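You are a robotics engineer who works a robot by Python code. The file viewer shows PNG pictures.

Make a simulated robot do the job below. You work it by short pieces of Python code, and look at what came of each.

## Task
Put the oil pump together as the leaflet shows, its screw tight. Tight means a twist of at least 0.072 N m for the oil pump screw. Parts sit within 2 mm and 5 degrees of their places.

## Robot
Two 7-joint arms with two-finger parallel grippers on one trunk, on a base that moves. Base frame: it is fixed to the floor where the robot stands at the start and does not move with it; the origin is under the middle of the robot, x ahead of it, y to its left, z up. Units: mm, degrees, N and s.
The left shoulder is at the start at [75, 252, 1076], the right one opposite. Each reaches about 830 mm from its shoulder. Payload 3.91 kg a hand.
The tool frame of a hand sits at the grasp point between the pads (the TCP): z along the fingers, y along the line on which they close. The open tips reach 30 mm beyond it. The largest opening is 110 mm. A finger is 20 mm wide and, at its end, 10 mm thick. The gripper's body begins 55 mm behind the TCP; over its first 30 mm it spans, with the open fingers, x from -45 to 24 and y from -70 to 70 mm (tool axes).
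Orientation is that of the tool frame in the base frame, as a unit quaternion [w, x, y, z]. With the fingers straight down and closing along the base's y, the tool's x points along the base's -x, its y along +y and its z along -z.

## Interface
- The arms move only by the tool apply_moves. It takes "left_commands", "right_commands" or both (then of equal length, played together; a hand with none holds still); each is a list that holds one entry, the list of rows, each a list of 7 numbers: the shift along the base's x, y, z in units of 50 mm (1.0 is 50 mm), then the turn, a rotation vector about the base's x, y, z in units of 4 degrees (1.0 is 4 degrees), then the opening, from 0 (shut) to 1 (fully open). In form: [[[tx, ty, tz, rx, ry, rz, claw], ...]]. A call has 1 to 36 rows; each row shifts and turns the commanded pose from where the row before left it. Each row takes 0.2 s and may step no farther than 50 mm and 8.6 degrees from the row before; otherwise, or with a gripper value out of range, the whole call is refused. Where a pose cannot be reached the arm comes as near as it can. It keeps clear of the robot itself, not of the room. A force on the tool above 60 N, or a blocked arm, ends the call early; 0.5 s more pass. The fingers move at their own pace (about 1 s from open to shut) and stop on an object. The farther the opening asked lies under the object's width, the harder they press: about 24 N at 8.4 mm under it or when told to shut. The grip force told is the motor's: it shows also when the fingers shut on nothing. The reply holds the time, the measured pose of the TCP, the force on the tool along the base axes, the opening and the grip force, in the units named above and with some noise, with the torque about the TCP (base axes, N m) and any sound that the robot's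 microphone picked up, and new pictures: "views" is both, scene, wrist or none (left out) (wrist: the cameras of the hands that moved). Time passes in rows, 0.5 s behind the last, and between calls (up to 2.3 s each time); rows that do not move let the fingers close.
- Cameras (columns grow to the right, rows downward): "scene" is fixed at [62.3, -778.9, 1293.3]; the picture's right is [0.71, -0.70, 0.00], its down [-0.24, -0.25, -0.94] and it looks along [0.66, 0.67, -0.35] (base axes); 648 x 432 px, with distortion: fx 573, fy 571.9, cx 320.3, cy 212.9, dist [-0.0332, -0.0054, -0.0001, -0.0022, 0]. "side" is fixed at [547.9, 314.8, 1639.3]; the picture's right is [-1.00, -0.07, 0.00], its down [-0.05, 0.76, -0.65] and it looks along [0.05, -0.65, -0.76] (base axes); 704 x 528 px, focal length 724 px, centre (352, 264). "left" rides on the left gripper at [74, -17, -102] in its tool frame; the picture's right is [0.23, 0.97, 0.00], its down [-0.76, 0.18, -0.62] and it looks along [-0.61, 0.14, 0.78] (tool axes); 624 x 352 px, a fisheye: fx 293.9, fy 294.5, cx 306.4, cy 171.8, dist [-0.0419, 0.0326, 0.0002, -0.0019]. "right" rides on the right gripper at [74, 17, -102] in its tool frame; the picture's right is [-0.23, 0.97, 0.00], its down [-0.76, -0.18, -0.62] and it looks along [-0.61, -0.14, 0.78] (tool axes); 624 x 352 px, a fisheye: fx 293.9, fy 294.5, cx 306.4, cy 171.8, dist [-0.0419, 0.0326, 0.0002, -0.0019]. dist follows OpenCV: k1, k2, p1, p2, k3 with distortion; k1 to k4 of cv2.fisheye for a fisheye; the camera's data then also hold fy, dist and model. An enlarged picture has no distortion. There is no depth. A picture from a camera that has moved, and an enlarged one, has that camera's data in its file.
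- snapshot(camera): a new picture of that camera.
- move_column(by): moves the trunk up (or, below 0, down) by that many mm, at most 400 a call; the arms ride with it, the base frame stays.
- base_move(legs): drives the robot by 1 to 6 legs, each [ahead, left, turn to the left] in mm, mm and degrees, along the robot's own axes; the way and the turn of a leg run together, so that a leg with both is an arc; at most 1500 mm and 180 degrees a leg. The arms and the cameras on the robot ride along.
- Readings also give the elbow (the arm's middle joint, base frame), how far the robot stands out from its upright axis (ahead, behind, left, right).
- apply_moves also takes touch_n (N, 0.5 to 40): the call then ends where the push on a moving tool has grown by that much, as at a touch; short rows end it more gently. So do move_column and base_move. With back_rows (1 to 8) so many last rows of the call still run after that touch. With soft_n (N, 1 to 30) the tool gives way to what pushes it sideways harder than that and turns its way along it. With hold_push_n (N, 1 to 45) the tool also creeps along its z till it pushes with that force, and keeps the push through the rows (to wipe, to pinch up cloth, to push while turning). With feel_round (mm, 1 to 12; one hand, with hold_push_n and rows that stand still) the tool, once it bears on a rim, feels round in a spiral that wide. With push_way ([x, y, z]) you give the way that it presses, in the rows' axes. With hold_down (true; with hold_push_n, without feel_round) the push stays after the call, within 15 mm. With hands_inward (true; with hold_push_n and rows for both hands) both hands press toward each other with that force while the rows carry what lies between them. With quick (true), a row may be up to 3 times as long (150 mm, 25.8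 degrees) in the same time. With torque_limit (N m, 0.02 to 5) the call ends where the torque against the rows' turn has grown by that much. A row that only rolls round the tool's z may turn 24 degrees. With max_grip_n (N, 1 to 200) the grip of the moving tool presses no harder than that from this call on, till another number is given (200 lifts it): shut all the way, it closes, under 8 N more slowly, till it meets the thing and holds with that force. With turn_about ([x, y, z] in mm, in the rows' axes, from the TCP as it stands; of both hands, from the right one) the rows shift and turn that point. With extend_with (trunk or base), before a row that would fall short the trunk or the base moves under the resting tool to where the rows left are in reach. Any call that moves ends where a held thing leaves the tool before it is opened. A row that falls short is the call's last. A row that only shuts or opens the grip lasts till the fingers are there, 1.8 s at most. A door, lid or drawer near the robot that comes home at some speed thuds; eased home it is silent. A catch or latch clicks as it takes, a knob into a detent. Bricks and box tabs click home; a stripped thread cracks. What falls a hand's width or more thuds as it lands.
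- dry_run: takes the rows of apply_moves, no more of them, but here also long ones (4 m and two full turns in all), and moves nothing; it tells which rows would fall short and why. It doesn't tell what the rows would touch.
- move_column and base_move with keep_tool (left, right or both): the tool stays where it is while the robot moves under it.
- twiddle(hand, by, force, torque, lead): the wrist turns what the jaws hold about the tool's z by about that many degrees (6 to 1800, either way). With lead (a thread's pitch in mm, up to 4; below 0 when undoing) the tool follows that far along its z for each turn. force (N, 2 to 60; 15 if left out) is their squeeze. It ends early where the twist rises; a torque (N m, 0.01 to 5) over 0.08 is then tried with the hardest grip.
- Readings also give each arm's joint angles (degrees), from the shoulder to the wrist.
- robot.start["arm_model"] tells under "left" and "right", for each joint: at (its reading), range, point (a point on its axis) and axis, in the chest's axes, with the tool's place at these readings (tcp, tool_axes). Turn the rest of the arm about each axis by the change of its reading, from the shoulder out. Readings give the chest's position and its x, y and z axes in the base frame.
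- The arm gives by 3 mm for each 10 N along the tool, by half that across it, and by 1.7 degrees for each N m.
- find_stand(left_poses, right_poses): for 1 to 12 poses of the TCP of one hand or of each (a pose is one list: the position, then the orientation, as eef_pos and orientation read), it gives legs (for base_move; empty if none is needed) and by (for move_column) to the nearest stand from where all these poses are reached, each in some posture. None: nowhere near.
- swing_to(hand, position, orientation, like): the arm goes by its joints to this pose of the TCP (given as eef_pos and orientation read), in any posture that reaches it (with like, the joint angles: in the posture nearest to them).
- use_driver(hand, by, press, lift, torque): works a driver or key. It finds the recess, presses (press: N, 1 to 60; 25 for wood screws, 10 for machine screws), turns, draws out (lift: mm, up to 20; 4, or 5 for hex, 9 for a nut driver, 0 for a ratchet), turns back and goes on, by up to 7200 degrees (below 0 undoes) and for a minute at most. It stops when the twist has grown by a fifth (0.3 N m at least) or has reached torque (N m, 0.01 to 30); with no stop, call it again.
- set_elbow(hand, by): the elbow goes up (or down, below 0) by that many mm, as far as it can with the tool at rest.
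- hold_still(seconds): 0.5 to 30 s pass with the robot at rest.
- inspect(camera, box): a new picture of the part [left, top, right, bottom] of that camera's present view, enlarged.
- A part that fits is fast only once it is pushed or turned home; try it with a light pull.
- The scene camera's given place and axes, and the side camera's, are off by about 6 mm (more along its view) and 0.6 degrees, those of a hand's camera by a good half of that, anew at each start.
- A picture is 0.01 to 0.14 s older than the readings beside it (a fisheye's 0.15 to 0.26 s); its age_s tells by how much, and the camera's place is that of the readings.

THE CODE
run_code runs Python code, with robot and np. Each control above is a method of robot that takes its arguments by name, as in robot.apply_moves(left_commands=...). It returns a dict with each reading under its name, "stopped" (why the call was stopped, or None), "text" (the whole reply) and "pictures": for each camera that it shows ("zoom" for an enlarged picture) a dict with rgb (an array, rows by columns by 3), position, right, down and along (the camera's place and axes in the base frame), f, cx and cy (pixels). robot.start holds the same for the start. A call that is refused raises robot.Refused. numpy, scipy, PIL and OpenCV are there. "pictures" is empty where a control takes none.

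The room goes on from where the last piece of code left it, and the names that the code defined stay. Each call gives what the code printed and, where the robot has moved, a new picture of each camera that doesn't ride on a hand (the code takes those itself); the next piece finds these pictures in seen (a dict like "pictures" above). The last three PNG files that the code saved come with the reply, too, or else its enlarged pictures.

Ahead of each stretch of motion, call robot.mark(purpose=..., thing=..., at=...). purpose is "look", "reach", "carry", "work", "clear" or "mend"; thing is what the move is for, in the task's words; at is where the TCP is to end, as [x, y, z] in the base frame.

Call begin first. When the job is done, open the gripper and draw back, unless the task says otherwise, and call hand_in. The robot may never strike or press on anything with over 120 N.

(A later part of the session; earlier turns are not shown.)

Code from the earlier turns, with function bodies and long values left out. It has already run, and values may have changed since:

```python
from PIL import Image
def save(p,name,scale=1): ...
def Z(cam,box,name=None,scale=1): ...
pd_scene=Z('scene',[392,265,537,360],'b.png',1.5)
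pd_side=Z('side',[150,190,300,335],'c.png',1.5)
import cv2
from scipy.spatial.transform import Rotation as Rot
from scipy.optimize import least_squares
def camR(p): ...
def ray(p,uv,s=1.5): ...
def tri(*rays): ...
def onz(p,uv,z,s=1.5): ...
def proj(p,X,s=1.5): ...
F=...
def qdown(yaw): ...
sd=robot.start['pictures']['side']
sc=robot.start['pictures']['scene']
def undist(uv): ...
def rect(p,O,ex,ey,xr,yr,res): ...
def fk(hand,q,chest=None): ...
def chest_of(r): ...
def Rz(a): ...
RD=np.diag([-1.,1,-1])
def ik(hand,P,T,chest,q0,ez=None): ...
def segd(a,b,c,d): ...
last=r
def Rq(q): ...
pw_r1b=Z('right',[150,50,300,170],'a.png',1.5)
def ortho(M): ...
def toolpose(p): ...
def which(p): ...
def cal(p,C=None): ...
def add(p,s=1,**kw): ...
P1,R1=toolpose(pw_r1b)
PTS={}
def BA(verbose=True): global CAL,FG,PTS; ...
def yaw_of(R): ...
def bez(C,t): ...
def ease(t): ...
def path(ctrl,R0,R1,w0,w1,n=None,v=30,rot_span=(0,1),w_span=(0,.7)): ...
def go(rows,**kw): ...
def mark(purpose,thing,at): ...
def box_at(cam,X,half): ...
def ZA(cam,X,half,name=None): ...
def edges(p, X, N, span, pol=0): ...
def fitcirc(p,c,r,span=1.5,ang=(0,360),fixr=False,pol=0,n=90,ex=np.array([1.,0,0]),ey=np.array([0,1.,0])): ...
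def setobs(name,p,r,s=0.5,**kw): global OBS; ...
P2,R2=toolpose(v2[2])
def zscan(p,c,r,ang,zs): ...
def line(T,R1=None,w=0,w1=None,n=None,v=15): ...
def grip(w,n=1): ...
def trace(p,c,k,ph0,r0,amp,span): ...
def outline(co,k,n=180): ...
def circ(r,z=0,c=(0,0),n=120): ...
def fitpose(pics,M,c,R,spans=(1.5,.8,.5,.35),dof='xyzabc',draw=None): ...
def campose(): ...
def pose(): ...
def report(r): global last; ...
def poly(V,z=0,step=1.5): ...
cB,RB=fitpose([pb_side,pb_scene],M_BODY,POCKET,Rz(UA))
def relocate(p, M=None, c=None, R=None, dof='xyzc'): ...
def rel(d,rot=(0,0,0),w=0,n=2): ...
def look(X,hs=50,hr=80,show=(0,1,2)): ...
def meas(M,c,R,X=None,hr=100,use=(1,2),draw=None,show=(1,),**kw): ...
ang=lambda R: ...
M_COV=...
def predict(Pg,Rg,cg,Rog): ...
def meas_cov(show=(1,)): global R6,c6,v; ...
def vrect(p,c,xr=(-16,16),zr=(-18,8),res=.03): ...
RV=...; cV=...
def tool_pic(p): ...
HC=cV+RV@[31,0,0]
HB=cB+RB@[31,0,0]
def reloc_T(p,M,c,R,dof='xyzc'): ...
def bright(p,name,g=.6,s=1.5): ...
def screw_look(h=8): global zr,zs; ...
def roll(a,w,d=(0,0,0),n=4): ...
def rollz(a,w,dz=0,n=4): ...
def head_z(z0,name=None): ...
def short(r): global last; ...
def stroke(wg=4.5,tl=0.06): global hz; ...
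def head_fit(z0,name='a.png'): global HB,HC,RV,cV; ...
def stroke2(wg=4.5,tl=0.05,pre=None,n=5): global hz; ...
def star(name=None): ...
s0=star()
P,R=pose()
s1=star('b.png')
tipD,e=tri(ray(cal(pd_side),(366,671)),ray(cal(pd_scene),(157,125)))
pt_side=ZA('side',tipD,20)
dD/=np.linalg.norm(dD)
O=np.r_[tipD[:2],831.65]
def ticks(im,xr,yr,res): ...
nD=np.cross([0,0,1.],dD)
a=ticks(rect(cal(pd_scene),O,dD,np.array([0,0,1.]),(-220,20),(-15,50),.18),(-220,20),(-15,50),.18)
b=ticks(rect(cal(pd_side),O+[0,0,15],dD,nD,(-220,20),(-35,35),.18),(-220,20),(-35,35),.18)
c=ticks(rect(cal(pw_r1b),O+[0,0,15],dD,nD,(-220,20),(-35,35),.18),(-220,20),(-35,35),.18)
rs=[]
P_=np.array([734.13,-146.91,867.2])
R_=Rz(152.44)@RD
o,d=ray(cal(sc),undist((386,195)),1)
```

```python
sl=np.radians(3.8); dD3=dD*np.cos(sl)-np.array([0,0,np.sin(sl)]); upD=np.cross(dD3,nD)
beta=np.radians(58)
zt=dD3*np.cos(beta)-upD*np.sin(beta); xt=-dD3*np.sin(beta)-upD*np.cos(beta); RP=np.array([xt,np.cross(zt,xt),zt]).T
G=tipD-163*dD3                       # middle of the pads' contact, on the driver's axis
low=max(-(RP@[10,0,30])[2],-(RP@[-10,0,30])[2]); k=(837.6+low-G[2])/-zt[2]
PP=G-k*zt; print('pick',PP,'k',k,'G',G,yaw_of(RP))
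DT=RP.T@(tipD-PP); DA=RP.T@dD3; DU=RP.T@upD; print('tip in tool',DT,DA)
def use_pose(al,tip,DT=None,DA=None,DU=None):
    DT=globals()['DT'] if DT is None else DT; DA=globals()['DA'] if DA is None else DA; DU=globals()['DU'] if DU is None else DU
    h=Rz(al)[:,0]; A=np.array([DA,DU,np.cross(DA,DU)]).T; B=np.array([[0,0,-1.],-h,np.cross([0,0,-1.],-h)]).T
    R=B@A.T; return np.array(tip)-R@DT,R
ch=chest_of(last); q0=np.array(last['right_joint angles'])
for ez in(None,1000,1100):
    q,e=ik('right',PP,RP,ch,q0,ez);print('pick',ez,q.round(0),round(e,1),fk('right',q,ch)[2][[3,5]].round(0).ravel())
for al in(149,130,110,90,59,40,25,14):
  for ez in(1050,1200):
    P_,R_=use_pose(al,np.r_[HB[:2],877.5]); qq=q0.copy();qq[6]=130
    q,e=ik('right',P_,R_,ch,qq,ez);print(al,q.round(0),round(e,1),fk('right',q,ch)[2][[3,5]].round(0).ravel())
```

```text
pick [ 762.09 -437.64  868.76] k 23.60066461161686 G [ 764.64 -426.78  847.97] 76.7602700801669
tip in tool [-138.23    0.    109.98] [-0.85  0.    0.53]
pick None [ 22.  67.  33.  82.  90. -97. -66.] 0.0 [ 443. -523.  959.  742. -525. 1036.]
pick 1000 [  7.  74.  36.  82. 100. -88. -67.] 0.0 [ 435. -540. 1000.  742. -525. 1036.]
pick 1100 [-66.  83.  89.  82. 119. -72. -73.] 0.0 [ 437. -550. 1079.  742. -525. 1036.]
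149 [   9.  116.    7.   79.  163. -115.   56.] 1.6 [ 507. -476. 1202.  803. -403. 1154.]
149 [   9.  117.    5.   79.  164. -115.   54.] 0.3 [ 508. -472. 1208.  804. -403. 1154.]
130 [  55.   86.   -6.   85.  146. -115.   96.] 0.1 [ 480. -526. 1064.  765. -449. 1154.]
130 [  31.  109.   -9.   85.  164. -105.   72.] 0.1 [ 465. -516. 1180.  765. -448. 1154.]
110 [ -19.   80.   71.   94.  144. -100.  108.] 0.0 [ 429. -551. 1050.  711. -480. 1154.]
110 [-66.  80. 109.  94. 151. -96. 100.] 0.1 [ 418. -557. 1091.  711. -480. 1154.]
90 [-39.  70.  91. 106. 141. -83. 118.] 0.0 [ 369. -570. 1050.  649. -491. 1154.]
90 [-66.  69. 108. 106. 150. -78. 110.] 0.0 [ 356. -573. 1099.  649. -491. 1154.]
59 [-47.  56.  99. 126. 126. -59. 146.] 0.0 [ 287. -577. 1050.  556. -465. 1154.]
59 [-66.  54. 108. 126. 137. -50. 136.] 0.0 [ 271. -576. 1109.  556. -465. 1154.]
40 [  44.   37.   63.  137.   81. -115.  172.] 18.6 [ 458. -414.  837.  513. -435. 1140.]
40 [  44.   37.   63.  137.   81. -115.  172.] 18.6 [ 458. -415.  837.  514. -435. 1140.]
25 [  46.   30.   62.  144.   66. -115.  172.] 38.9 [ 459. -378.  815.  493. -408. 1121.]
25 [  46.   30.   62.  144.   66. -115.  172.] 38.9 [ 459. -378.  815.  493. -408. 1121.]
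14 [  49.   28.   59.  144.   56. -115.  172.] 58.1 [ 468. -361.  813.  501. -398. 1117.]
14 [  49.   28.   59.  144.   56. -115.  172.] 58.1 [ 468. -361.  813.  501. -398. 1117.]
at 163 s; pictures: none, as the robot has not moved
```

```python
def grip_geom(bdeg,s=163):
    b=np.radians(bdeg); zt=dD3*np.cos(b)-upD*np.sin(b); xt=-dD3*np.sin(b)-upD*np.cos(b); RP=np.array([xt,np.cross(zt,xt),zt]).T
    G=tipD-s*dD3; low=max(-(RP@[10,0,30])[2],-(RP@[-10,0,30])[2]); k=(837.6+low-G[2])/-zt[2]; PP=G-k*zt
    return PP,RP,RP.T@(tipD-PP),RP.T@dD3,RP.T@upD
def ik_free(P,T,q0,ez):
    def f(q):
        p,t,pts=fk('right',q,ch); return [*(p-P),*(Rot.from_matrix(t@T.T).as_rotvec()*200),(pts[3][2]-ez)*.1]
    s=least_squares(f,q0); return s.x,np.linalg.norm(s.fun)
for b in(45,58):
    g=grip_geom(b); print('beta',b)
    for ez in(1050,1150,1230,1300):
        P_,R_=use_pose(90,np.r_[HB[:2],877.5],*g[2:]); qm,_=ik_free(P_,R_,np.array([20,90,20,106,140,-80,110.]),ez); out=[]
        for seq in([59,40,20],[120,149]):
            q=qm
            for al in seq:
                P_,R_=use_pose(al,np.r_[HB[:2],877.5],*g[2:]); q,e=ik_free(P_,R_,q,ez); out.append((al,q[3:].round(0).astype(int).tolist()))
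        print(' ',ez,sorted(out))
```

```text
beta 45
  1050 [(20, [143, 87, -78, 214]), (40, [134, 103, -71, 184]), (59, [124, 117, -75, 159]), (120, [94, 134, -112, 108]), (149, [85, 133, -131, 92])]
  1150 [(20, [143, 92, -56, 214]), (40, [134, 114, -51, 176]), (59, [124, 132, -57, 146]), (120, [94, 148, -99, 91]), (149, [85, 144, -116, 72])]
  1230 [(20, [143, 97, -39, 212]), (40, [134, 129, -36, 164]), (59, [124, 150, -46, 129]), (120, [94, 162, -91, 75]), (149, [85, 156, -108, 55])]
  1300 [(20, [143, 107, -23, 206]), (40, [134, 156, -26, 138]), (59, [124, 174, -41, 106]), (120, [94, 178, -88, 57]), (149, [85, 172, -102, 35])]
beta 58
  1050 [(20, [149, 77, -58, 215]), (40, [138, 105, -51, 176]), (59, [126, 126, -59, 146]), (120, [89, 145, -109, 103]), (149, [79, 143, -131, 91])]
  1150 [(20, [149, 76, -38, 221]), (40, [138, 119, -32, 164]), (59, [126, 146, -45, 128]), (120, [89, 160, -99, 84]), (149, [79, 155, -120, 68])]
  1230 [(20, [149, 250, 22, 50]), (40, [138, 148, -20, 138]), (59, [126, 171, -39, 104]), (120, [89, 175, -95, 66]), (149, [79, 168, -114, 48])]
  1300 [(20, [149, 218, 8, 87]), (40, [138, 202, -18, 87]), (59, [126, 199, -40, 78]), (120, [89, 194, -97, 44]), (149, [79, 192, -114, 12])]
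at 163 s; pictures: none, as the robot has not moved
```

```python
PP,RP,DT,DA,DU=grip_geom(45,161); print(PP,DT)
P,R=pose(); mark('clear','oil pump screw',P); short(robot.apply_moves(right_commands=[grip(15)]))
P,R=pose(); T=PP+[0,0,32]
ctrl=[P,P+[0,0,50],P+[0,0,50],T+[0,0,60],T+[0,0,45],T]
rows=path(ctrl,R,RP,15,52,v=22,rot_span=(.12,.95),w_span=(.2,.7))
print((P+np.cumsum(np.array(rows)[:,:3],0)*50).round(0).tolist())
d=robot.dry_run(right_commands=[rows+rel([0,0,-32],w=52,n=2)])['text'];print(d)
if d.startswith('every'):
    mark('reach','screwdriver',PP); go(rows+grip(52))
    v=look(PP-[0,0,10],hs=80,hr=130,show=(1,2))
```

```text
[ 761.3  -440.97  866.76] [-113.84   -0.    139.  ]
t 163.9 None [ -1.47  -0.15 907.17] yaw 39.7 [ 0.5  -0.13] F [-0.1, 0.4, -1.0] Tz 0.01 w 15.1 el 1007.5
[[647.0, -310.0, 910.0], [648.0, -310.0, 917.0], [649.0, -311.0, 928.0], [654.0, -317.0, 941.0], [664.0, -329.0, 948.0], [677.0, -344.0, 951.0], [691.0, -360.0, 952.0], [705.0, -376.0, 952.0], [719.0, -392.0, 950.0], [733.0, -408.0, 947.0], [745.0, -422.0, 942.0], [755.0, -434.0, 933.0], [760.0, -440.0, 920.0], [761.0, -441.0, 909.0], [761.0, -441.0, 901.0], [761.0, -441.0, 899.0]]
every row is in reach
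stopped: None | t 167.3 pose [ 762.83 -441.96  898.83] yaw 76.78 tilt [ 8.67 36.7 ] read [763.2, -442.3, 899.0] F [0.2, 0.2, -0.4] T [0.0, 0.0, 0.01] w 50.6 g 0.0
   q [21.2, 66.3, 38.6, 77.0, 100.1, -97.4, -69.7] elbow [441.9, -524.6, 955.5] chest [177.3, -25.9, 1086.1] {"right joints allow a turn about the tool's z of": [240.0, -100.0]}
at 167 s; pictures: scene, side, b.png, c.png
```

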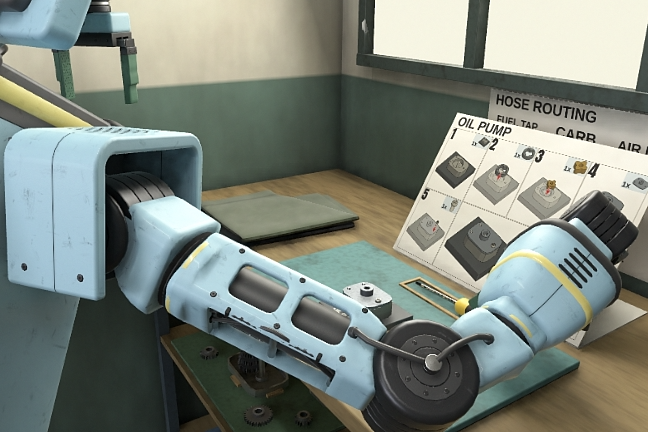

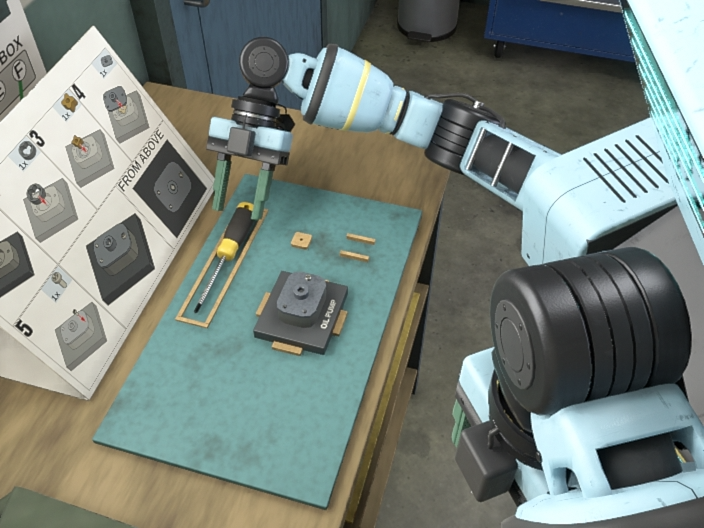

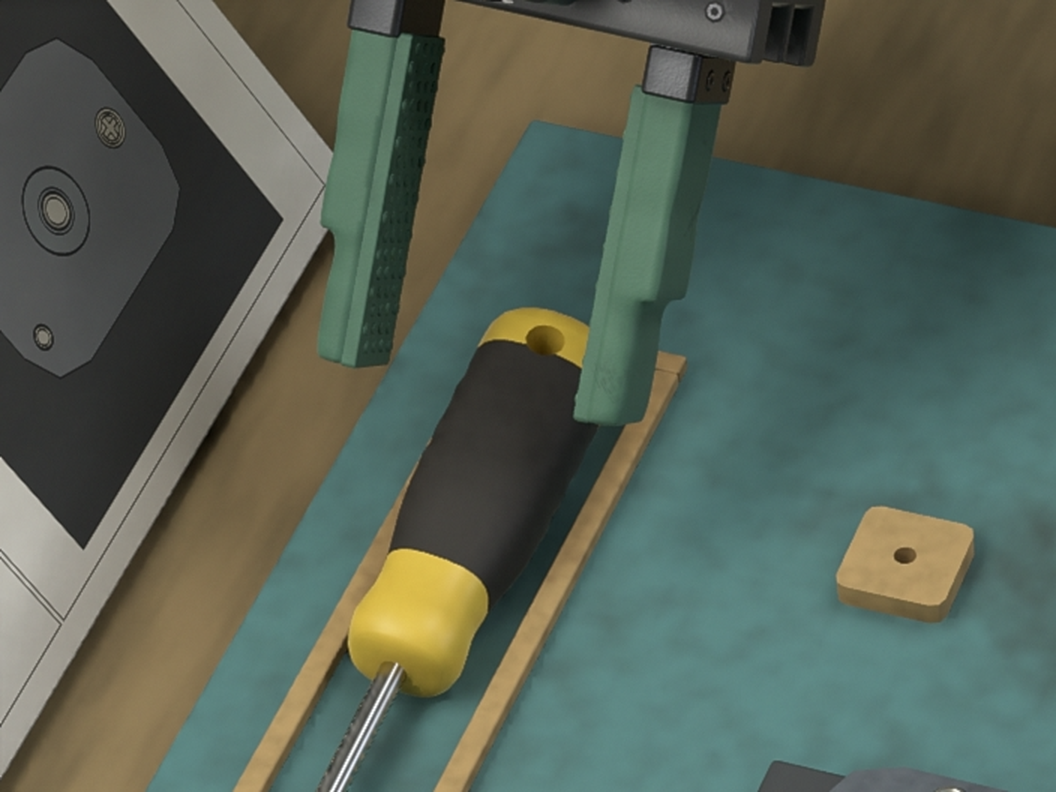

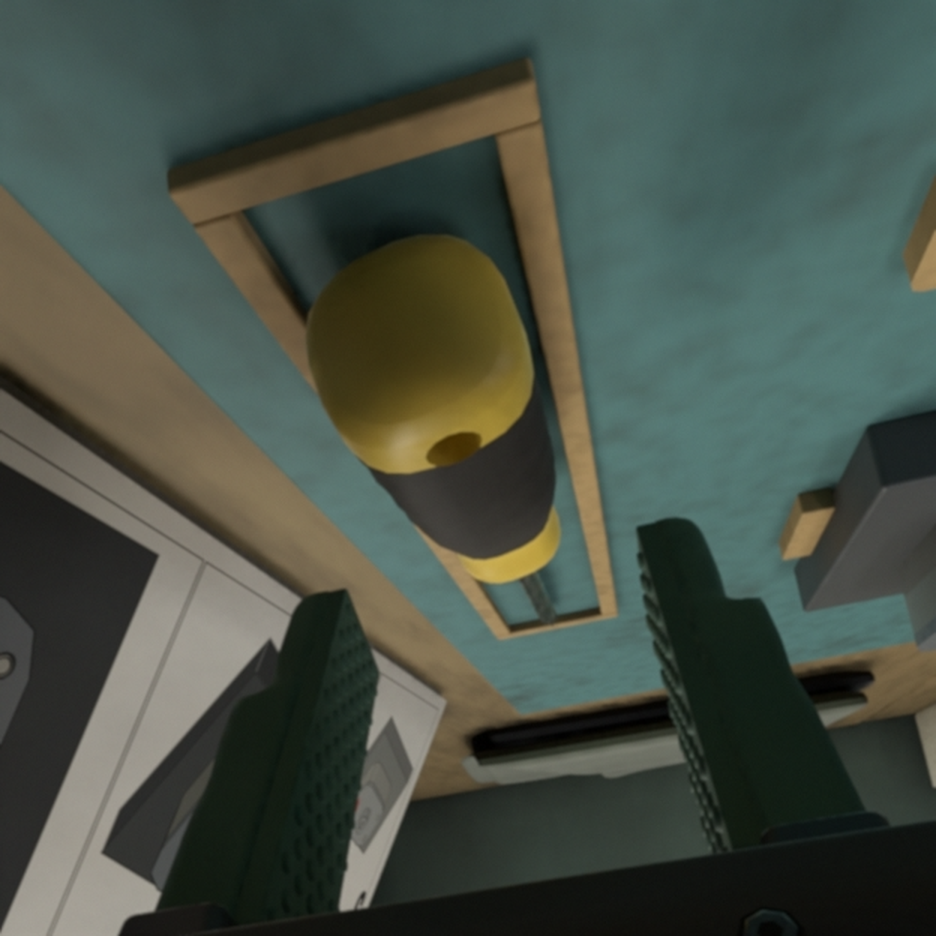

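```python
report(robot.set_elbow(hand='right',by=110))
pS0=ZA('side',HC+[0,0,4],20); pS0c=ZA('scene',HC+[0,0,4],20)
P,R=pose(); e=(PP+[0,0,32])-P; print('err',e)
go(path([P,PP-.3*e],R,RP,52,46,n=5)+grip(46),touch_n=8)
v=look(PP-[0,0,10],hs=80,hr=130,show=(0,1,2))
```

```text
stopped: None | t 169.9 pose [ 762.84 -440.99  899.03] yaw 76.68 tilt [ 8.79 36.63] read [763.3, -441.8, 899.3] F [-0.4, 0.1, -0.4] T [0.02, 0.02, -0.02] w 50.6 g 0.1
   q [-46.8, 80.8, 74.4, 77.0, 129.4, -75.5, -79.7] elbow [425.6, -555.5, 1063.0] chest [176.5, -24.4, 1087.7] {}
err [-1.54  0.03 -0.27]
stopped: None | t 171.7 pose [ 762.43 -441.56  865.96] yaw 77.17 tilt [ 8.42 36.72] read [763.6, -442.2, 866.2] F [0.3, -0.1, 1.1] T [0.03, -0.01, -0.03] w 46.8 g 0.1
   q [-47.4, 81.8, 68.6, 75.6, 132.7, -71.5, -84.6] elbow [430.2, -553.4, 1061.2] chest [176.6, -24.4, 1087.7] {"right joints allow a turn about the tool's z of": [250.0, -90.0]}
at 172 s; pictures: scene, side, a.png, b.png, c.png
```

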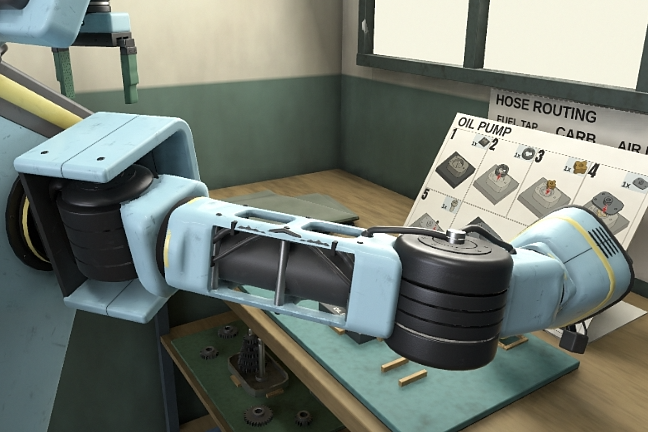

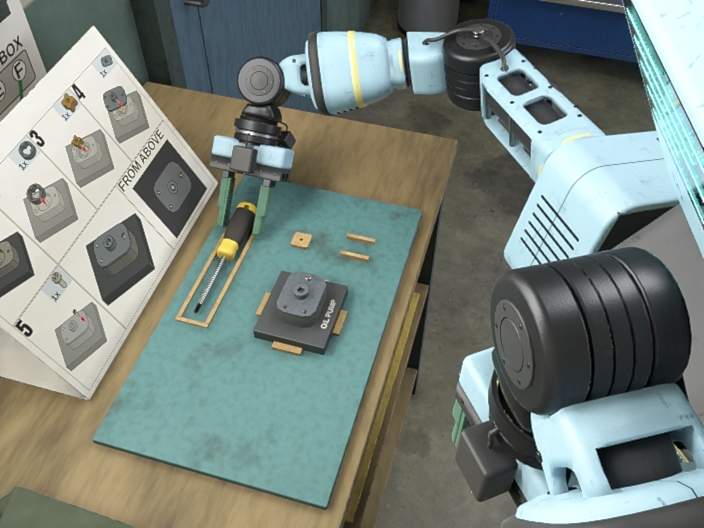

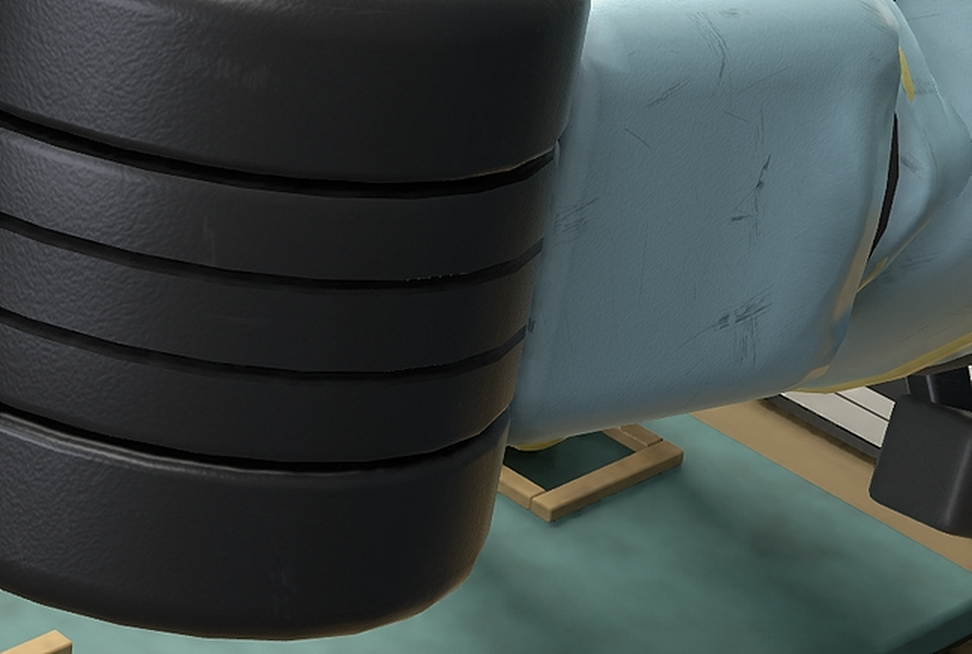

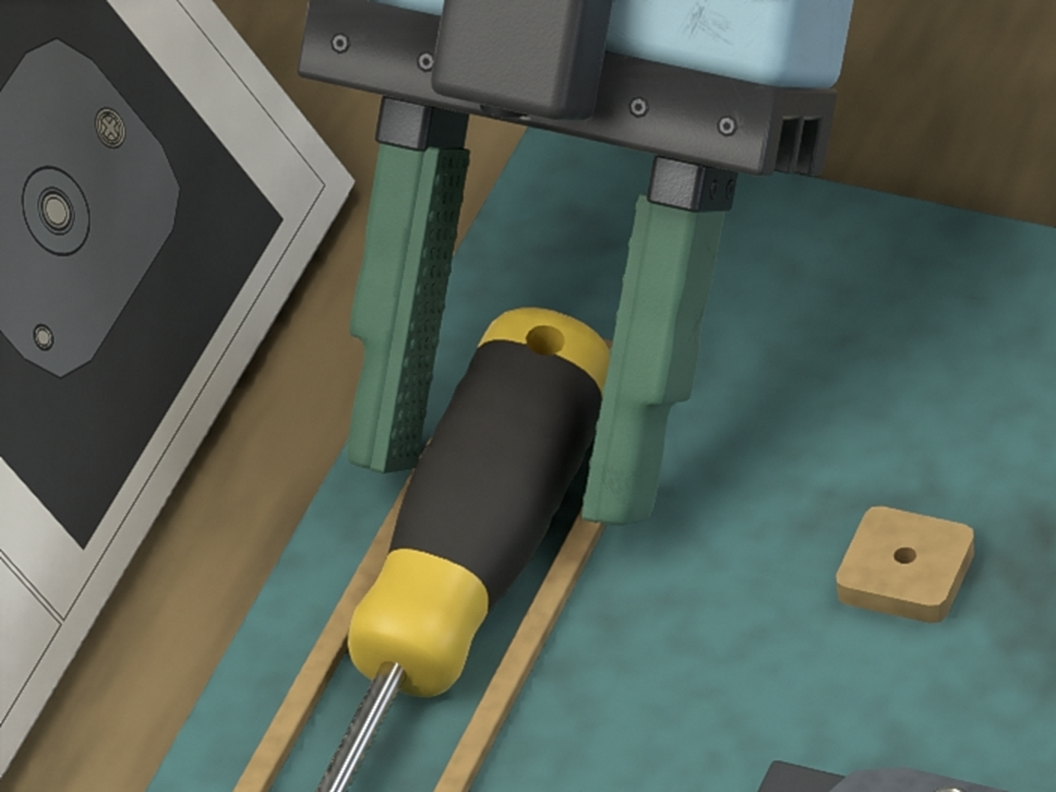

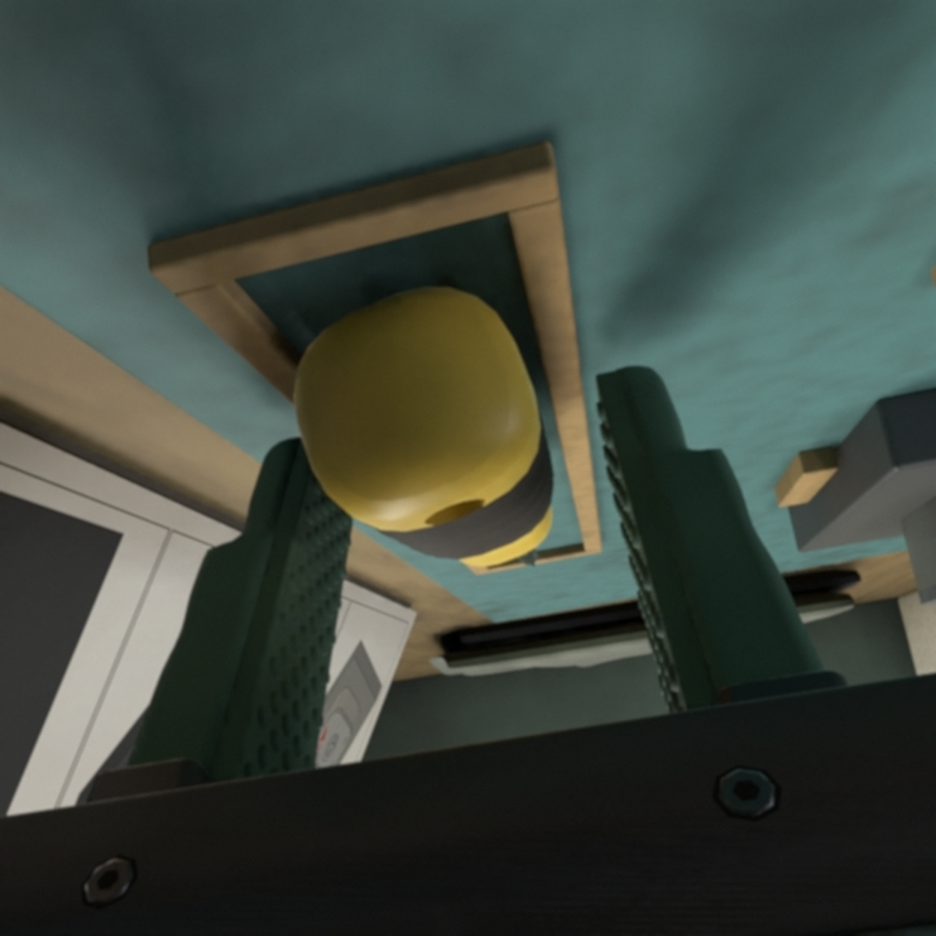

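```python
go(grip(0,3))
Pg,Rg=pose()
pt1=ZA('side',tipD,20); bright(pt1,'a.png',g=.5)
pt1r=ZA('right',tipD,30); bright(pt1r,'b.png',g=.5)
p=ZA('side',cB,50); cV,RV=fitpose([p],M_COV,cV,RV,dof='xyc',spans=(.8,.5,.35)); HC=cV+RV@[31,0,0]; print(HC)
def headpic(p,z=880.25):
    im=rect(cal(p),np.r_[HC[:2],z],np.array([1.,0,0]),np.array([0,1.,0]),(-7,7),(-7,7),.02); return (255*(im/255.)**.7).astype(np.uint8)
Image.fromarray(np.hstack([headpic(pS0),s0])).save('c.png')
```

```text
stopped: None | t 172.7 pose [ 762.38 -441.51  866.11] yaw 77.14 tilt [ 8.43 36.71] read [763.6, -442.1, 866.4] F [0.0, -0.1, -0.4] T [-0.02, 0.02, 0.0] w 32.7 g 23.8
   q [-47.4, 81.8, 68.6, 75.6, 132.7, -71.5, -84.5] elbow [430.2, -553.4, 1061.2] chest [176.5, -24.4, 1087.7] {'right_mean force': [0.02, 0.07, 0.2], "right joints allow a turn about the tool's z of": [250.0, -90.0]}
fit ['side'] [ 655.65 -279.5   876.  ] ang -102.58 tilt [-0.04 -0.05] inl 154/169
[ 648.89 -309.75  875.97]
at 173 s; pictures: scene, side, a.png, b.png, c.png
```

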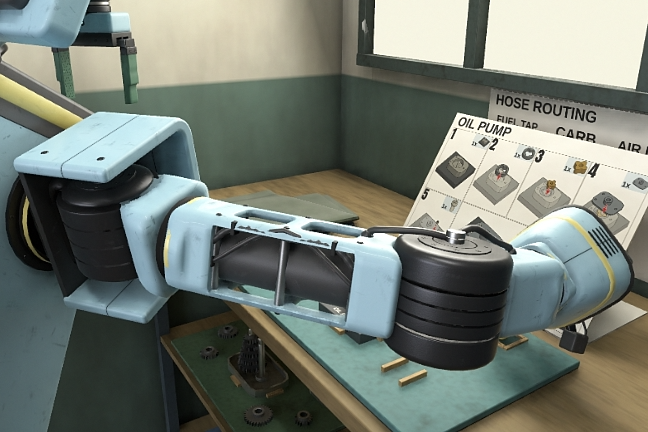

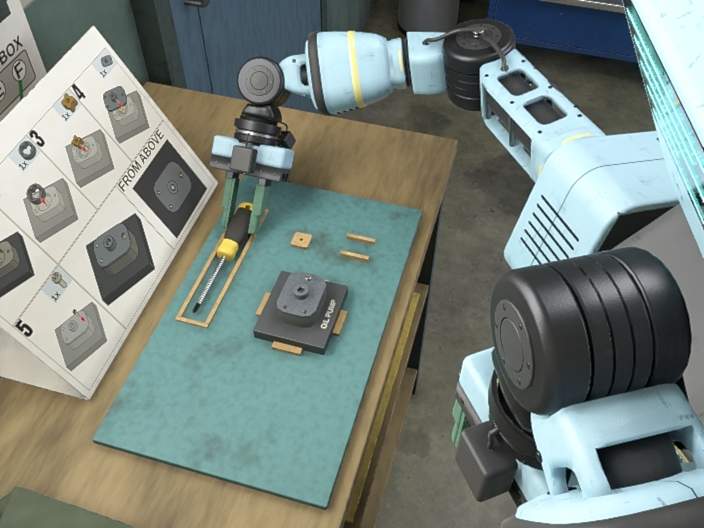

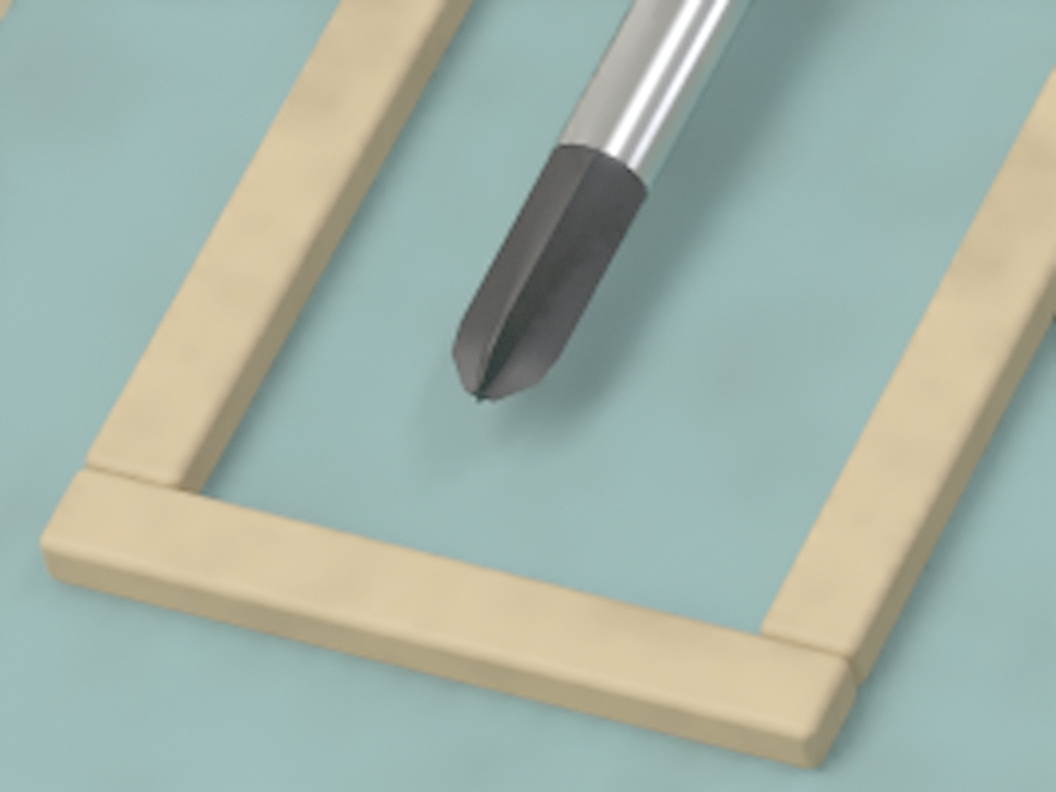

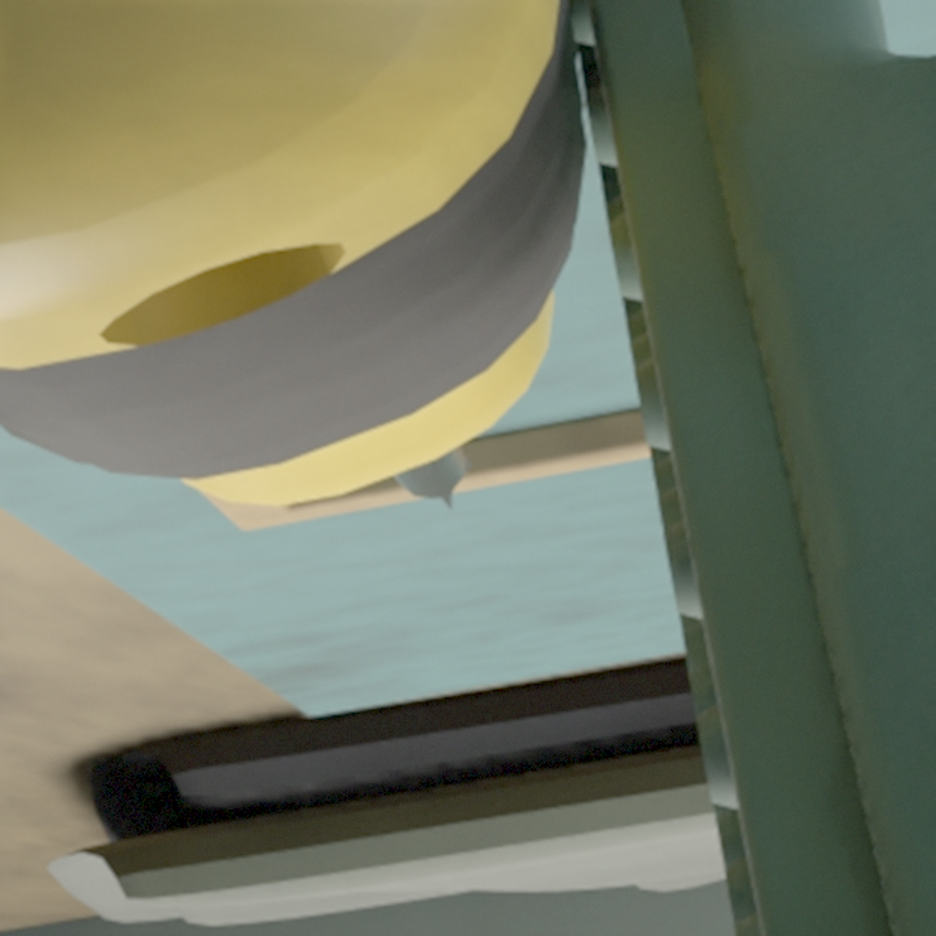

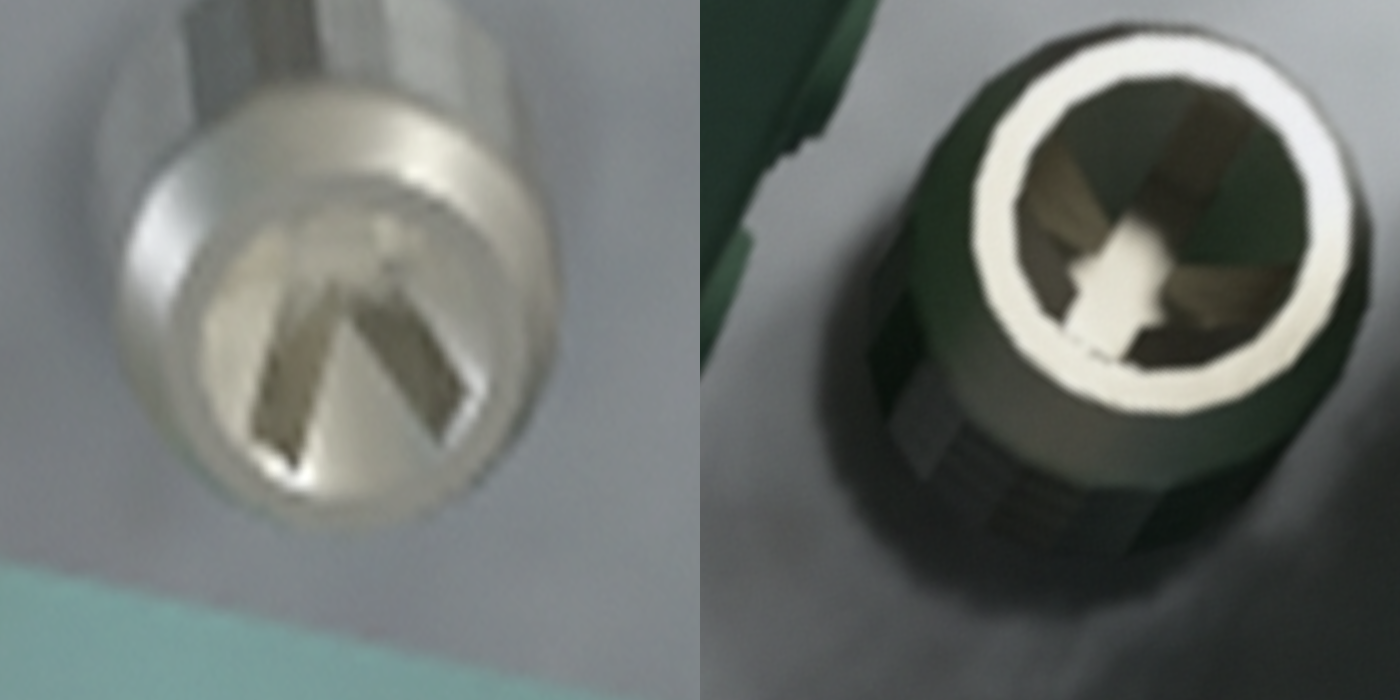

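```python
tipG=onz(cal(pt1),(482,398),837.2); Gc=Pg+Rg@[0,0,24.3]; print(tipG,Gc)
da=tipG-Gc; da[2]=0; da/=np.linalg.norm(da); da=da*np.cos(sl)-[0,0,np.sin(sl)]
DT=Rg.T@(tipG-Pg); DA=Rg.T@da; n_=np.cross([0,0,1.],da); n_/=np.linalg.norm(n_); DU=Rg.T@np.cross(da,n_); print(DT,DA,DU)
PgD,RgD,tipGD,daG,upG=Pg.copy(),Rg.copy(),tipG.copy(),da.copy(),np.cross(da,n_)
def tip_path(ctrl,R0,R1,DT,n,span):
    ts=np.linspace(0,1,400); pts=np.array([bez(ctrl,t) for t in ts]); L=np.r_[0,np.cumsum(np.linalg.norm(np.diff(pts,axis=0),axis=1))]
    rv=Rot.from_matrix(R1@R0.T).as_rotvec(degrees=True); t=np.linspace(0,1,n+1); s=.5*ease(t)+.5*t
    tip=np.array([np.interp(s*L[-1],L,pts[:,k]) for k in range(3)]).T
    u_=np.clip((t-span[0])/(span[1]-span[0]),0,1); a=.7*ease(u_)+.3*u_
    Rs=[Rot.from_rotvec(rv*x,degrees=True).as_matrix()@R0 for x in a]; Ps=np.array([t_-R_@DT for t_,R_ in zip(tip,Rs)])
    rows=[[*map(float,(Ps[i+1]-Ps[i])/50),*map(float,rv*(a[i+1]-a[i])/4),0.] for i in range(n)]
    return rows,tip,Ps,Rs
TT=np.r_[HC[:2],889.]; PU,RU=use_pose(148,TT)
rows,tips,Ps,Rs=tip_path([tipG,tipG+[0,0,110],tipG+[0,0,120],TT+[0,0,65],TT+[0,0,55],TT],Rg,RU,DT,32,(.1,.88))
q=np.array(last['right_joint angles']); ch=chest_of(last)
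for i in range(0,33,2):
    q,e=ik('right',Ps[i],Rs[i],ch,q); pts=fk('right',q,ch)[2]; print(i,tips[i].round(0),Ps[i].round(0),'wrist',pts[5].round(0),'elb',pts[3].round(0),q.round(0),round(e,1))
print(np.linalg.norm(np.array(rows)[:,3:6],axis=1).max()*4)
print(robot.dry_run(right_commands=[rows+rel([0,0,-14],n=2)])['text'])
```

```text
[ 804.43 -268.09  837.2 ] [ 765.95 -425.94  847.8 ]
[-115.45   -2.37  139.08] [-0.71 -0.01  0.71] [-0.71 -0.   -0.71]
0 [ 804. -268.  837.] [ 762. -442.  866.] wrist [ 734. -563. 1009.] elb [ 431. -552. 1063.] [-47.  82.  69.  76. 132. -72. -84.] 0.0
2 [ 804. -268.  847.] [ 762. -442.  876.] wrist [ 734. -563. 1020.] elb [ 429. -552. 1063.] [-47.  81.  70.  76. 131. -73. -83.] 0.0
4 [ 804. -268.  860.] [ 760. -441.  891.] wrist [ 732. -561. 1036.] elb [ 425. -554. 1063.] [-46.  80.  73.  78. 129. -75. -79.] 0.0
6 [ 804. -268.  876.] [ 750. -436.  916.] wrist [ 725. -550. 1066.] elb [ 417. -557. 1063.] [-46.  79.  78.  82. 124. -79. -67.] 0.0
8 [ 802. -269.  893.] [ 737. -429.  946.] wrist [ 718. -534. 1104.] elb [ 412. -559. 1065.] [-45.  78.  84.  86. 119. -85. -52.] 0.0
10 [ 796. -270.  912.] [ 720. -418.  982.] wrist [ 710. -513. 1147.] elb [ 415. -558. 1069.] [-44.  79.  91.  90. 115. -93. -35.] 0.0
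12 [ 785. -273.  928.] [ 701. -405. 1020.] wrist [ 704. -489. 1190.] elb [ 426. -554. 1074.] [ -43.   81.   96.   93.  114. -103.  -17.] 0.0
14 [ 767. -278.  939.] [ 682. -390. 1053.] wrist [ 701. -463. 1227.] elb [ 442. -547. 1081.] [ -41.   84.  100.   94.  115. -112.    2.] 0.0
16 [ 747. -283.  945.] [ 667. -373. 1079.] wrist [ 697. -442. 1248.] elb [ 449. -543. 1095.] [ -66.   86.  127.   96.  120. -115.   20.] 9.4
18 [ 727. -289.  947.] [ 658. -357. 1100.] wrist [ 692. -428. 1254.] elb [ 453. -541. 1095.] [ -66.   87.  128.   98.  125. -115.   38.] 29.5
20 [ 706. -294.  946.] [ 655. -343. 1113.] wrist [ 697. -418. 1254.] elb [ 462. -537. 1094.] [ -66.   88.  129.   98.  130. -115.   54.] 43.1
22 [ 687. -300.  943.] [ 655. -332. 1118.] wrist [ 745. -394. 1274.] elb [ 466. -506. 1204.] [  30.  111.   12.   87.  145. -115.   49.] 0.0
24 [ 669. -304.  937.] [ 657. -325. 1116.] wrist [ 758. -391. 1263.] elb [ 472. -496. 1215.] [  26.  114.   11.   85.  150. -115.   55.] 0.0
26 [ 656. -308.  926.] [ 659. -321. 1107.] wrist [ 768. -391. 1246.] elb [ 477. -491. 1218.] [  23.  115.    9.   84.  153. -114.   60.] 0.0
28 [ 650. -309.  912.] [ 664. -319. 1092.] wrist [ 777. -391. 1227.] elb [ 484. -487. 1217.] [  20.  116.    8.   83.  155. -113.   62.] 0.0
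30 [ 649. -310.  899.] [ 663. -319. 1079.] wrist [ 777. -392. 1213.] elb [ 484. -490. 1211.] [  20.  115.    7.   84.  154. -112.   62.] 0.0
32 [ 649. -310.  889.] [ 663. -319. 1069.] wrist [ 777. -392. 1203.] elb [ 485. -492. 1206.] [  20.  114.    7.   85.  153. -111.   62.] 0.0
6.992996052515075
right hand would fall short: row 16, 17, 18, 19, 20, 21, 22, 23, 24, 25 (row 16: joint 1, 6 at its end (1 is at the shoulder); short by 13.0 mm and 5.0 degrees; another posture of the arm reaches the last pose; with extend_with the robot looks for a place from which the rows are in reach)
at 173 s; pictures: scene, side
```

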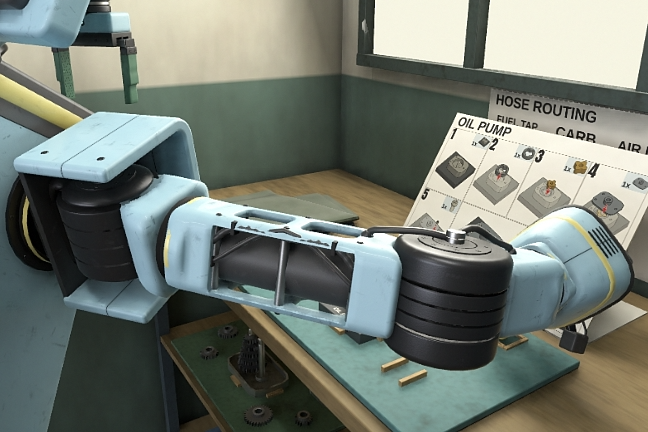

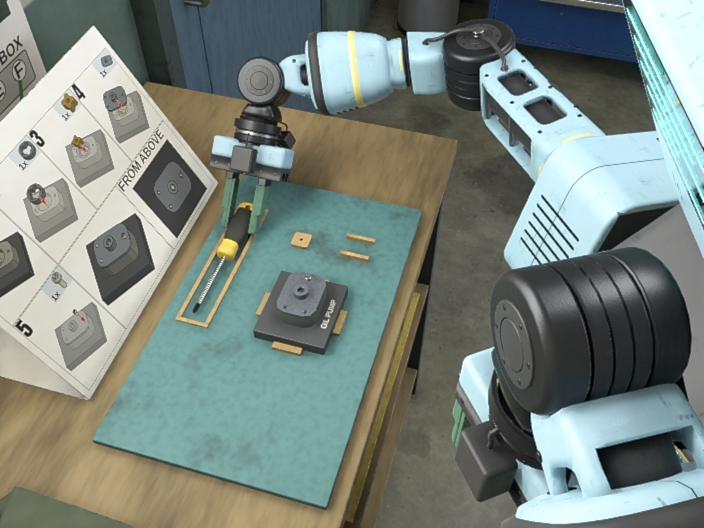

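```python
qa0=np.array(last['right_joint angles'])
for lift in(45,70):
  qa,e=ik('right',Pg+[0,0,lift],Rg,ch,qa0)
  PU,RU=use_pose(148,np.r_[HC[:2],900.])
  qb,e=ik('right',PU,RU,ch,np.array([20,118,3,84,157,-110,57.]),1225); print(qa.round(0),qb.round(0),e)
  for t in np.linspace(0,1,11):
    P_,R_,pts=fk('right',qa+(qb-qa)*t,ch); print(round(t,1),'tip',(P_+R_@DT).round(0),'tcp',P_.round(0),'wrist',pts[5].round(0),'elb',pts[3].round(0))
```

```text
[-45.  81.  75.  77. 128. -78. -78.] [  21.  118.    3.   84.  156. -110.   59.] 1.0139471251035867e-05
0.0 tip [ 804. -268.  882.] tcp [ 762. -442.  911.] wrist [ 734. -563. 1054.] elb [ 426. -554. 1064.]
0.1 tip [ 807. -229.  886.] tcp [ 760. -401.  914.] wrist [ 754. -530. 1053.] elb [ 446. -545. 1065.]
0.2 tip [ 806. -197.  886.] tcp [ 755. -366.  922.] wrist [ 771. -498. 1058.] elb [ 465. -535. 1071.]
0.3 tip [ 800. -173.  882.] tcp [ 748. -338.  934.] wrist [ 784. -468. 1068.] elb [ 481. -526. 1081.]
0.4 tip [ 790. -160.  876.] tcp [ 739. -318.  949.] wrist [ 793. -442. 1083.] elb [ 494. -517. 1096.]
0.5 tip [ 776. -159.  869.] tcp [ 728. -303.  967.] wrist [ 798. -419. 1100.] elb [ 503. -508. 1113.]
0.6 tip [ 758. -170.  863.] tcp [ 717. -296.  986.] wrist [ 801. -402. 1120.] elb [ 508. -500. 1134.]
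0.7 tip [ 737. -193.  861.] tcp [ 705. -294. 1008.] wrist [ 799. -391. 1142.] elb [ 509. -494. 1156.]
0.8 tip [ 712. -226.  866.] tcp [ 693. -298. 1030.] wrist [ 795. -385. 1165.] elb [ 505. -489. 1179.]
0.9 tip [ 683. -266.  879.] tcp [ 679. -307. 1055.] wrist [ 787. -385. 1189.] elb [ 496. -485. 1202.]
1.0 tip [ 649. -310.  900.] tcp [ 663. -319. 1080.] wrist [ 777. -392. 1214.] elb [ 482. -483. 1225.]
[-44.  81.  79.  77. 126. -81. -75.] [  21.  118.    3.   84.  156. -110.   59.] 1.0139471251035867e-05
0.0 tip [ 804. -268.  907.] tcp [ 762. -442.  936.] wrist [ 734. -563. 1079.] elb [ 426. -554. 1065.]
0.1 tip [ 807. -229.  908.] tcp [ 760. -401.  937.] wrist [ 755. -530. 1077.] elb [ 446. -545. 1066.]
0.2 tip [ 805. -197.  905.] tcp [ 755. -367.  942.] wrist [ 771. -498. 1080.] elb [ 465. -535. 1073.]
0.3 tip [ 799. -174.  899.] tcp [ 747. -339.  952.] wrist [ 784. -467. 1087.] elb [ 481. -526. 1083.]
0.4 tip [ 788. -162.  890.] tcp [ 738. -318.  964.] wrist [ 793. -440. 1099.] elb [ 494. -517. 1097.]
0.5 tip [ 774. -160.  880.] tcp [ 727. -304.  979.] wrist [ 798. -418. 1114.] elb [ 503. -508. 1115.]
0.6 tip [ 757. -172.  872.] tcp [ 716. -296.  996.] wrist [ 800. -401. 1131.] elb [ 508. -501. 1135.]
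0.7 tip [ 736. -194.  868.] tcp [ 704. -295. 1015.] wrist [ 798. -389. 1150.] elb [ 508. -494. 1157.]
0.8 tip [ 711. -227.  870.] tcp [ 692. -299. 1035.] wrist [ 794. -384. 1171.] elb [ 504. -489. 1180.]
0.9 tip [ 683. -267.  881.] tcp [ 678. -307. 1057.] wrist [ 787. -384. 1192.] elb [ 495. -486. 1203.]
1.0 tip [ 649. -310.  900.] tcp [ 663. -319. 1080.] wrist [ 777. -392. 1214.] elb [ 482. -483. 1225.]
at 173 s; pictures: none, as the robot has not moved
```

```python
def via_path(tipctrl,R0,Rm,R1,DT,n,span):
    ts=np.linspace(0,1,400); pts=np.array([bez(tipctrl,t) for t in ts]); L=np.r_[0,np.cumsum(np.linalg.norm(np.diff(pts,axis=0),axis=1))]
    t=np.linspace(0,1,n+1); s=.5*ease(t)+.5*t
    tip=np.array([np.interp(s*L[-1],L,pts[:,k]) for k in range(3)]).T
    u_=np.clip((t-span[0])/(span[1]-span[0]),0,1); a=.7*ease(u_)+.3*u_
    sl_=lambda A,B,x:Rot.from_rotvec(Rot.from_matrix(B@A.T).as_rotvec()*x).as_matrix()@A
    Rs=[sl_(sl_(R0,Rm,x),sl_(Rm,R1,x),x) for x in a]; Ps=np.array([t_-R_@DT for t_,R_ in zip(tip,Rs)])
    rows=[[*map(float,(Ps[i+1]-Ps[i])/50),*map(float,Rot.from_matrix(Rs[i+1]@Rs[i].T).as_rotvec(degrees=True)/4),0.] for i in range(n)]
    return rows,tip,Ps,Rs
TT=np.r_[HC[:2],889.]; PU,RU=use_pose(148,TT)
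for az in(70,90,110):
  for pit in(40,55):
    Rm=Rz(az)@Rot.from_euler('y',-(90-pit),degrees=True).as_matrix()@RD@Rz(90)
    rows,tips,Ps,Rs=via_path([tipG,tipG+[0,0,70],tipG+[0,30,80],TT+[30,10,30],TT+[0,0,30],TT],Rg,Rm,RU,DT,35,(.08,.92))
    mx=np.linalg.norm(np.array(rows)[:,3:6],axis=1).max()*4
    print(az,pit,round(mx,1),robot.dry_run(right_commands=[rows])['text'][:200])
qa,e=ik('right',Pg+[0,0,100],Rg,ch,qa0)
PU,RU=use_pose(148,np.r_[HC[:2],925.])
qb,e=ik('right',PU,RU,ch,np.array([20,118,3,84,157,-110,57.]),1240); print(qa.round(0),qb.round(0),e)
for t in np.linspace(0,1,11):
    P_,R_,pts=fk('right',qa+(qb-qa)*t,ch); print(round(t,1),'tip',(P_+R_@DT).round(0),'tcp',P_.round(0))
```

```text
70 40 6.4 right hand would fall short: row 27, 28, 29, 30, 31, 32 (row 27: joint 1, 6 at its end (1 is at the shoulder); short by 5.0 mm and 3.0 degrees; another posture of the arm reaches the last pose; with e
70 55 6.5 every row is in reach
90 40 6.1 right hand would fall short: row 25, 26, 27, 28, 29, 30, 31 (row 25: joint 1, 6 at its end (1 is at the shoulder); short by 7.0 mm and 4.0 degrees; another posture of the arm reaches the last pose; wi
90 55 6.1 right hand would fall short: row 24, 25, 26, 27, 28, 29 (row 24: joint 1, 6 at its end (1 is at the shoulder); short by 6.0 mm and 4.0 degrees; another posture of the arm reaches the last pose; with e
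110 40 6.0 right hand would fall short: row 22, 23, 24, 25, 26, 27, 28, 29, 30, 32 (row 22: joint 1, 6 at its end (1 is at the shoulder); short by 7.0 mm and 4.0 degrees; another posture of the arm reaches the l
110 55 5.9 right hand would fall short: row 21, 22, 23, 24, 25, 26, 27, 28, 29, 32 (row 21: joint 1, 6 at its end (1 is at the shoulder); short by 6.0 mm and 3.0 degrees; another posture of the arm reaches the l
[-42.  81.  82.  77. 124. -86. -72.] [  21.  121.    3.   82.  159. -113.   59.] 1.1851377632749109e-05
0.0 tip [ 804. -268.  937.] tcp [ 762. -442.  966.]
0.1 tip [ 806. -228.  936.] tcp [ 761. -401.  966.]
0.2 tip [ 803. -196.  932.] tcp [ 756. -366.  970.]
0.3 tip [ 797. -172.  924.] tcp [ 748. -338.  979.]
0.4 tip [ 786. -159.  914.] tcp [ 739. -316.  990.]
0.5 tip [ 771. -159.  904.] tcp [ 728. -302. 1005.]
0.6 tip [ 754. -171.  895.] tcp [ 717. -295. 1021.]
0.7 tip [ 734. -194.  891.] tcp [ 705. -294. 1039.]
0.8 tip [ 710. -228.  894.] tcp [ 692. -298. 1060.]
0.9 tip [ 682. -267.  905.] tcp [ 678. -306. 1082.]
1.0 tip [ 649. -310.  925.] tcp [ 663. -319. 1105.]
at 173 s; pictures: scene, side
```

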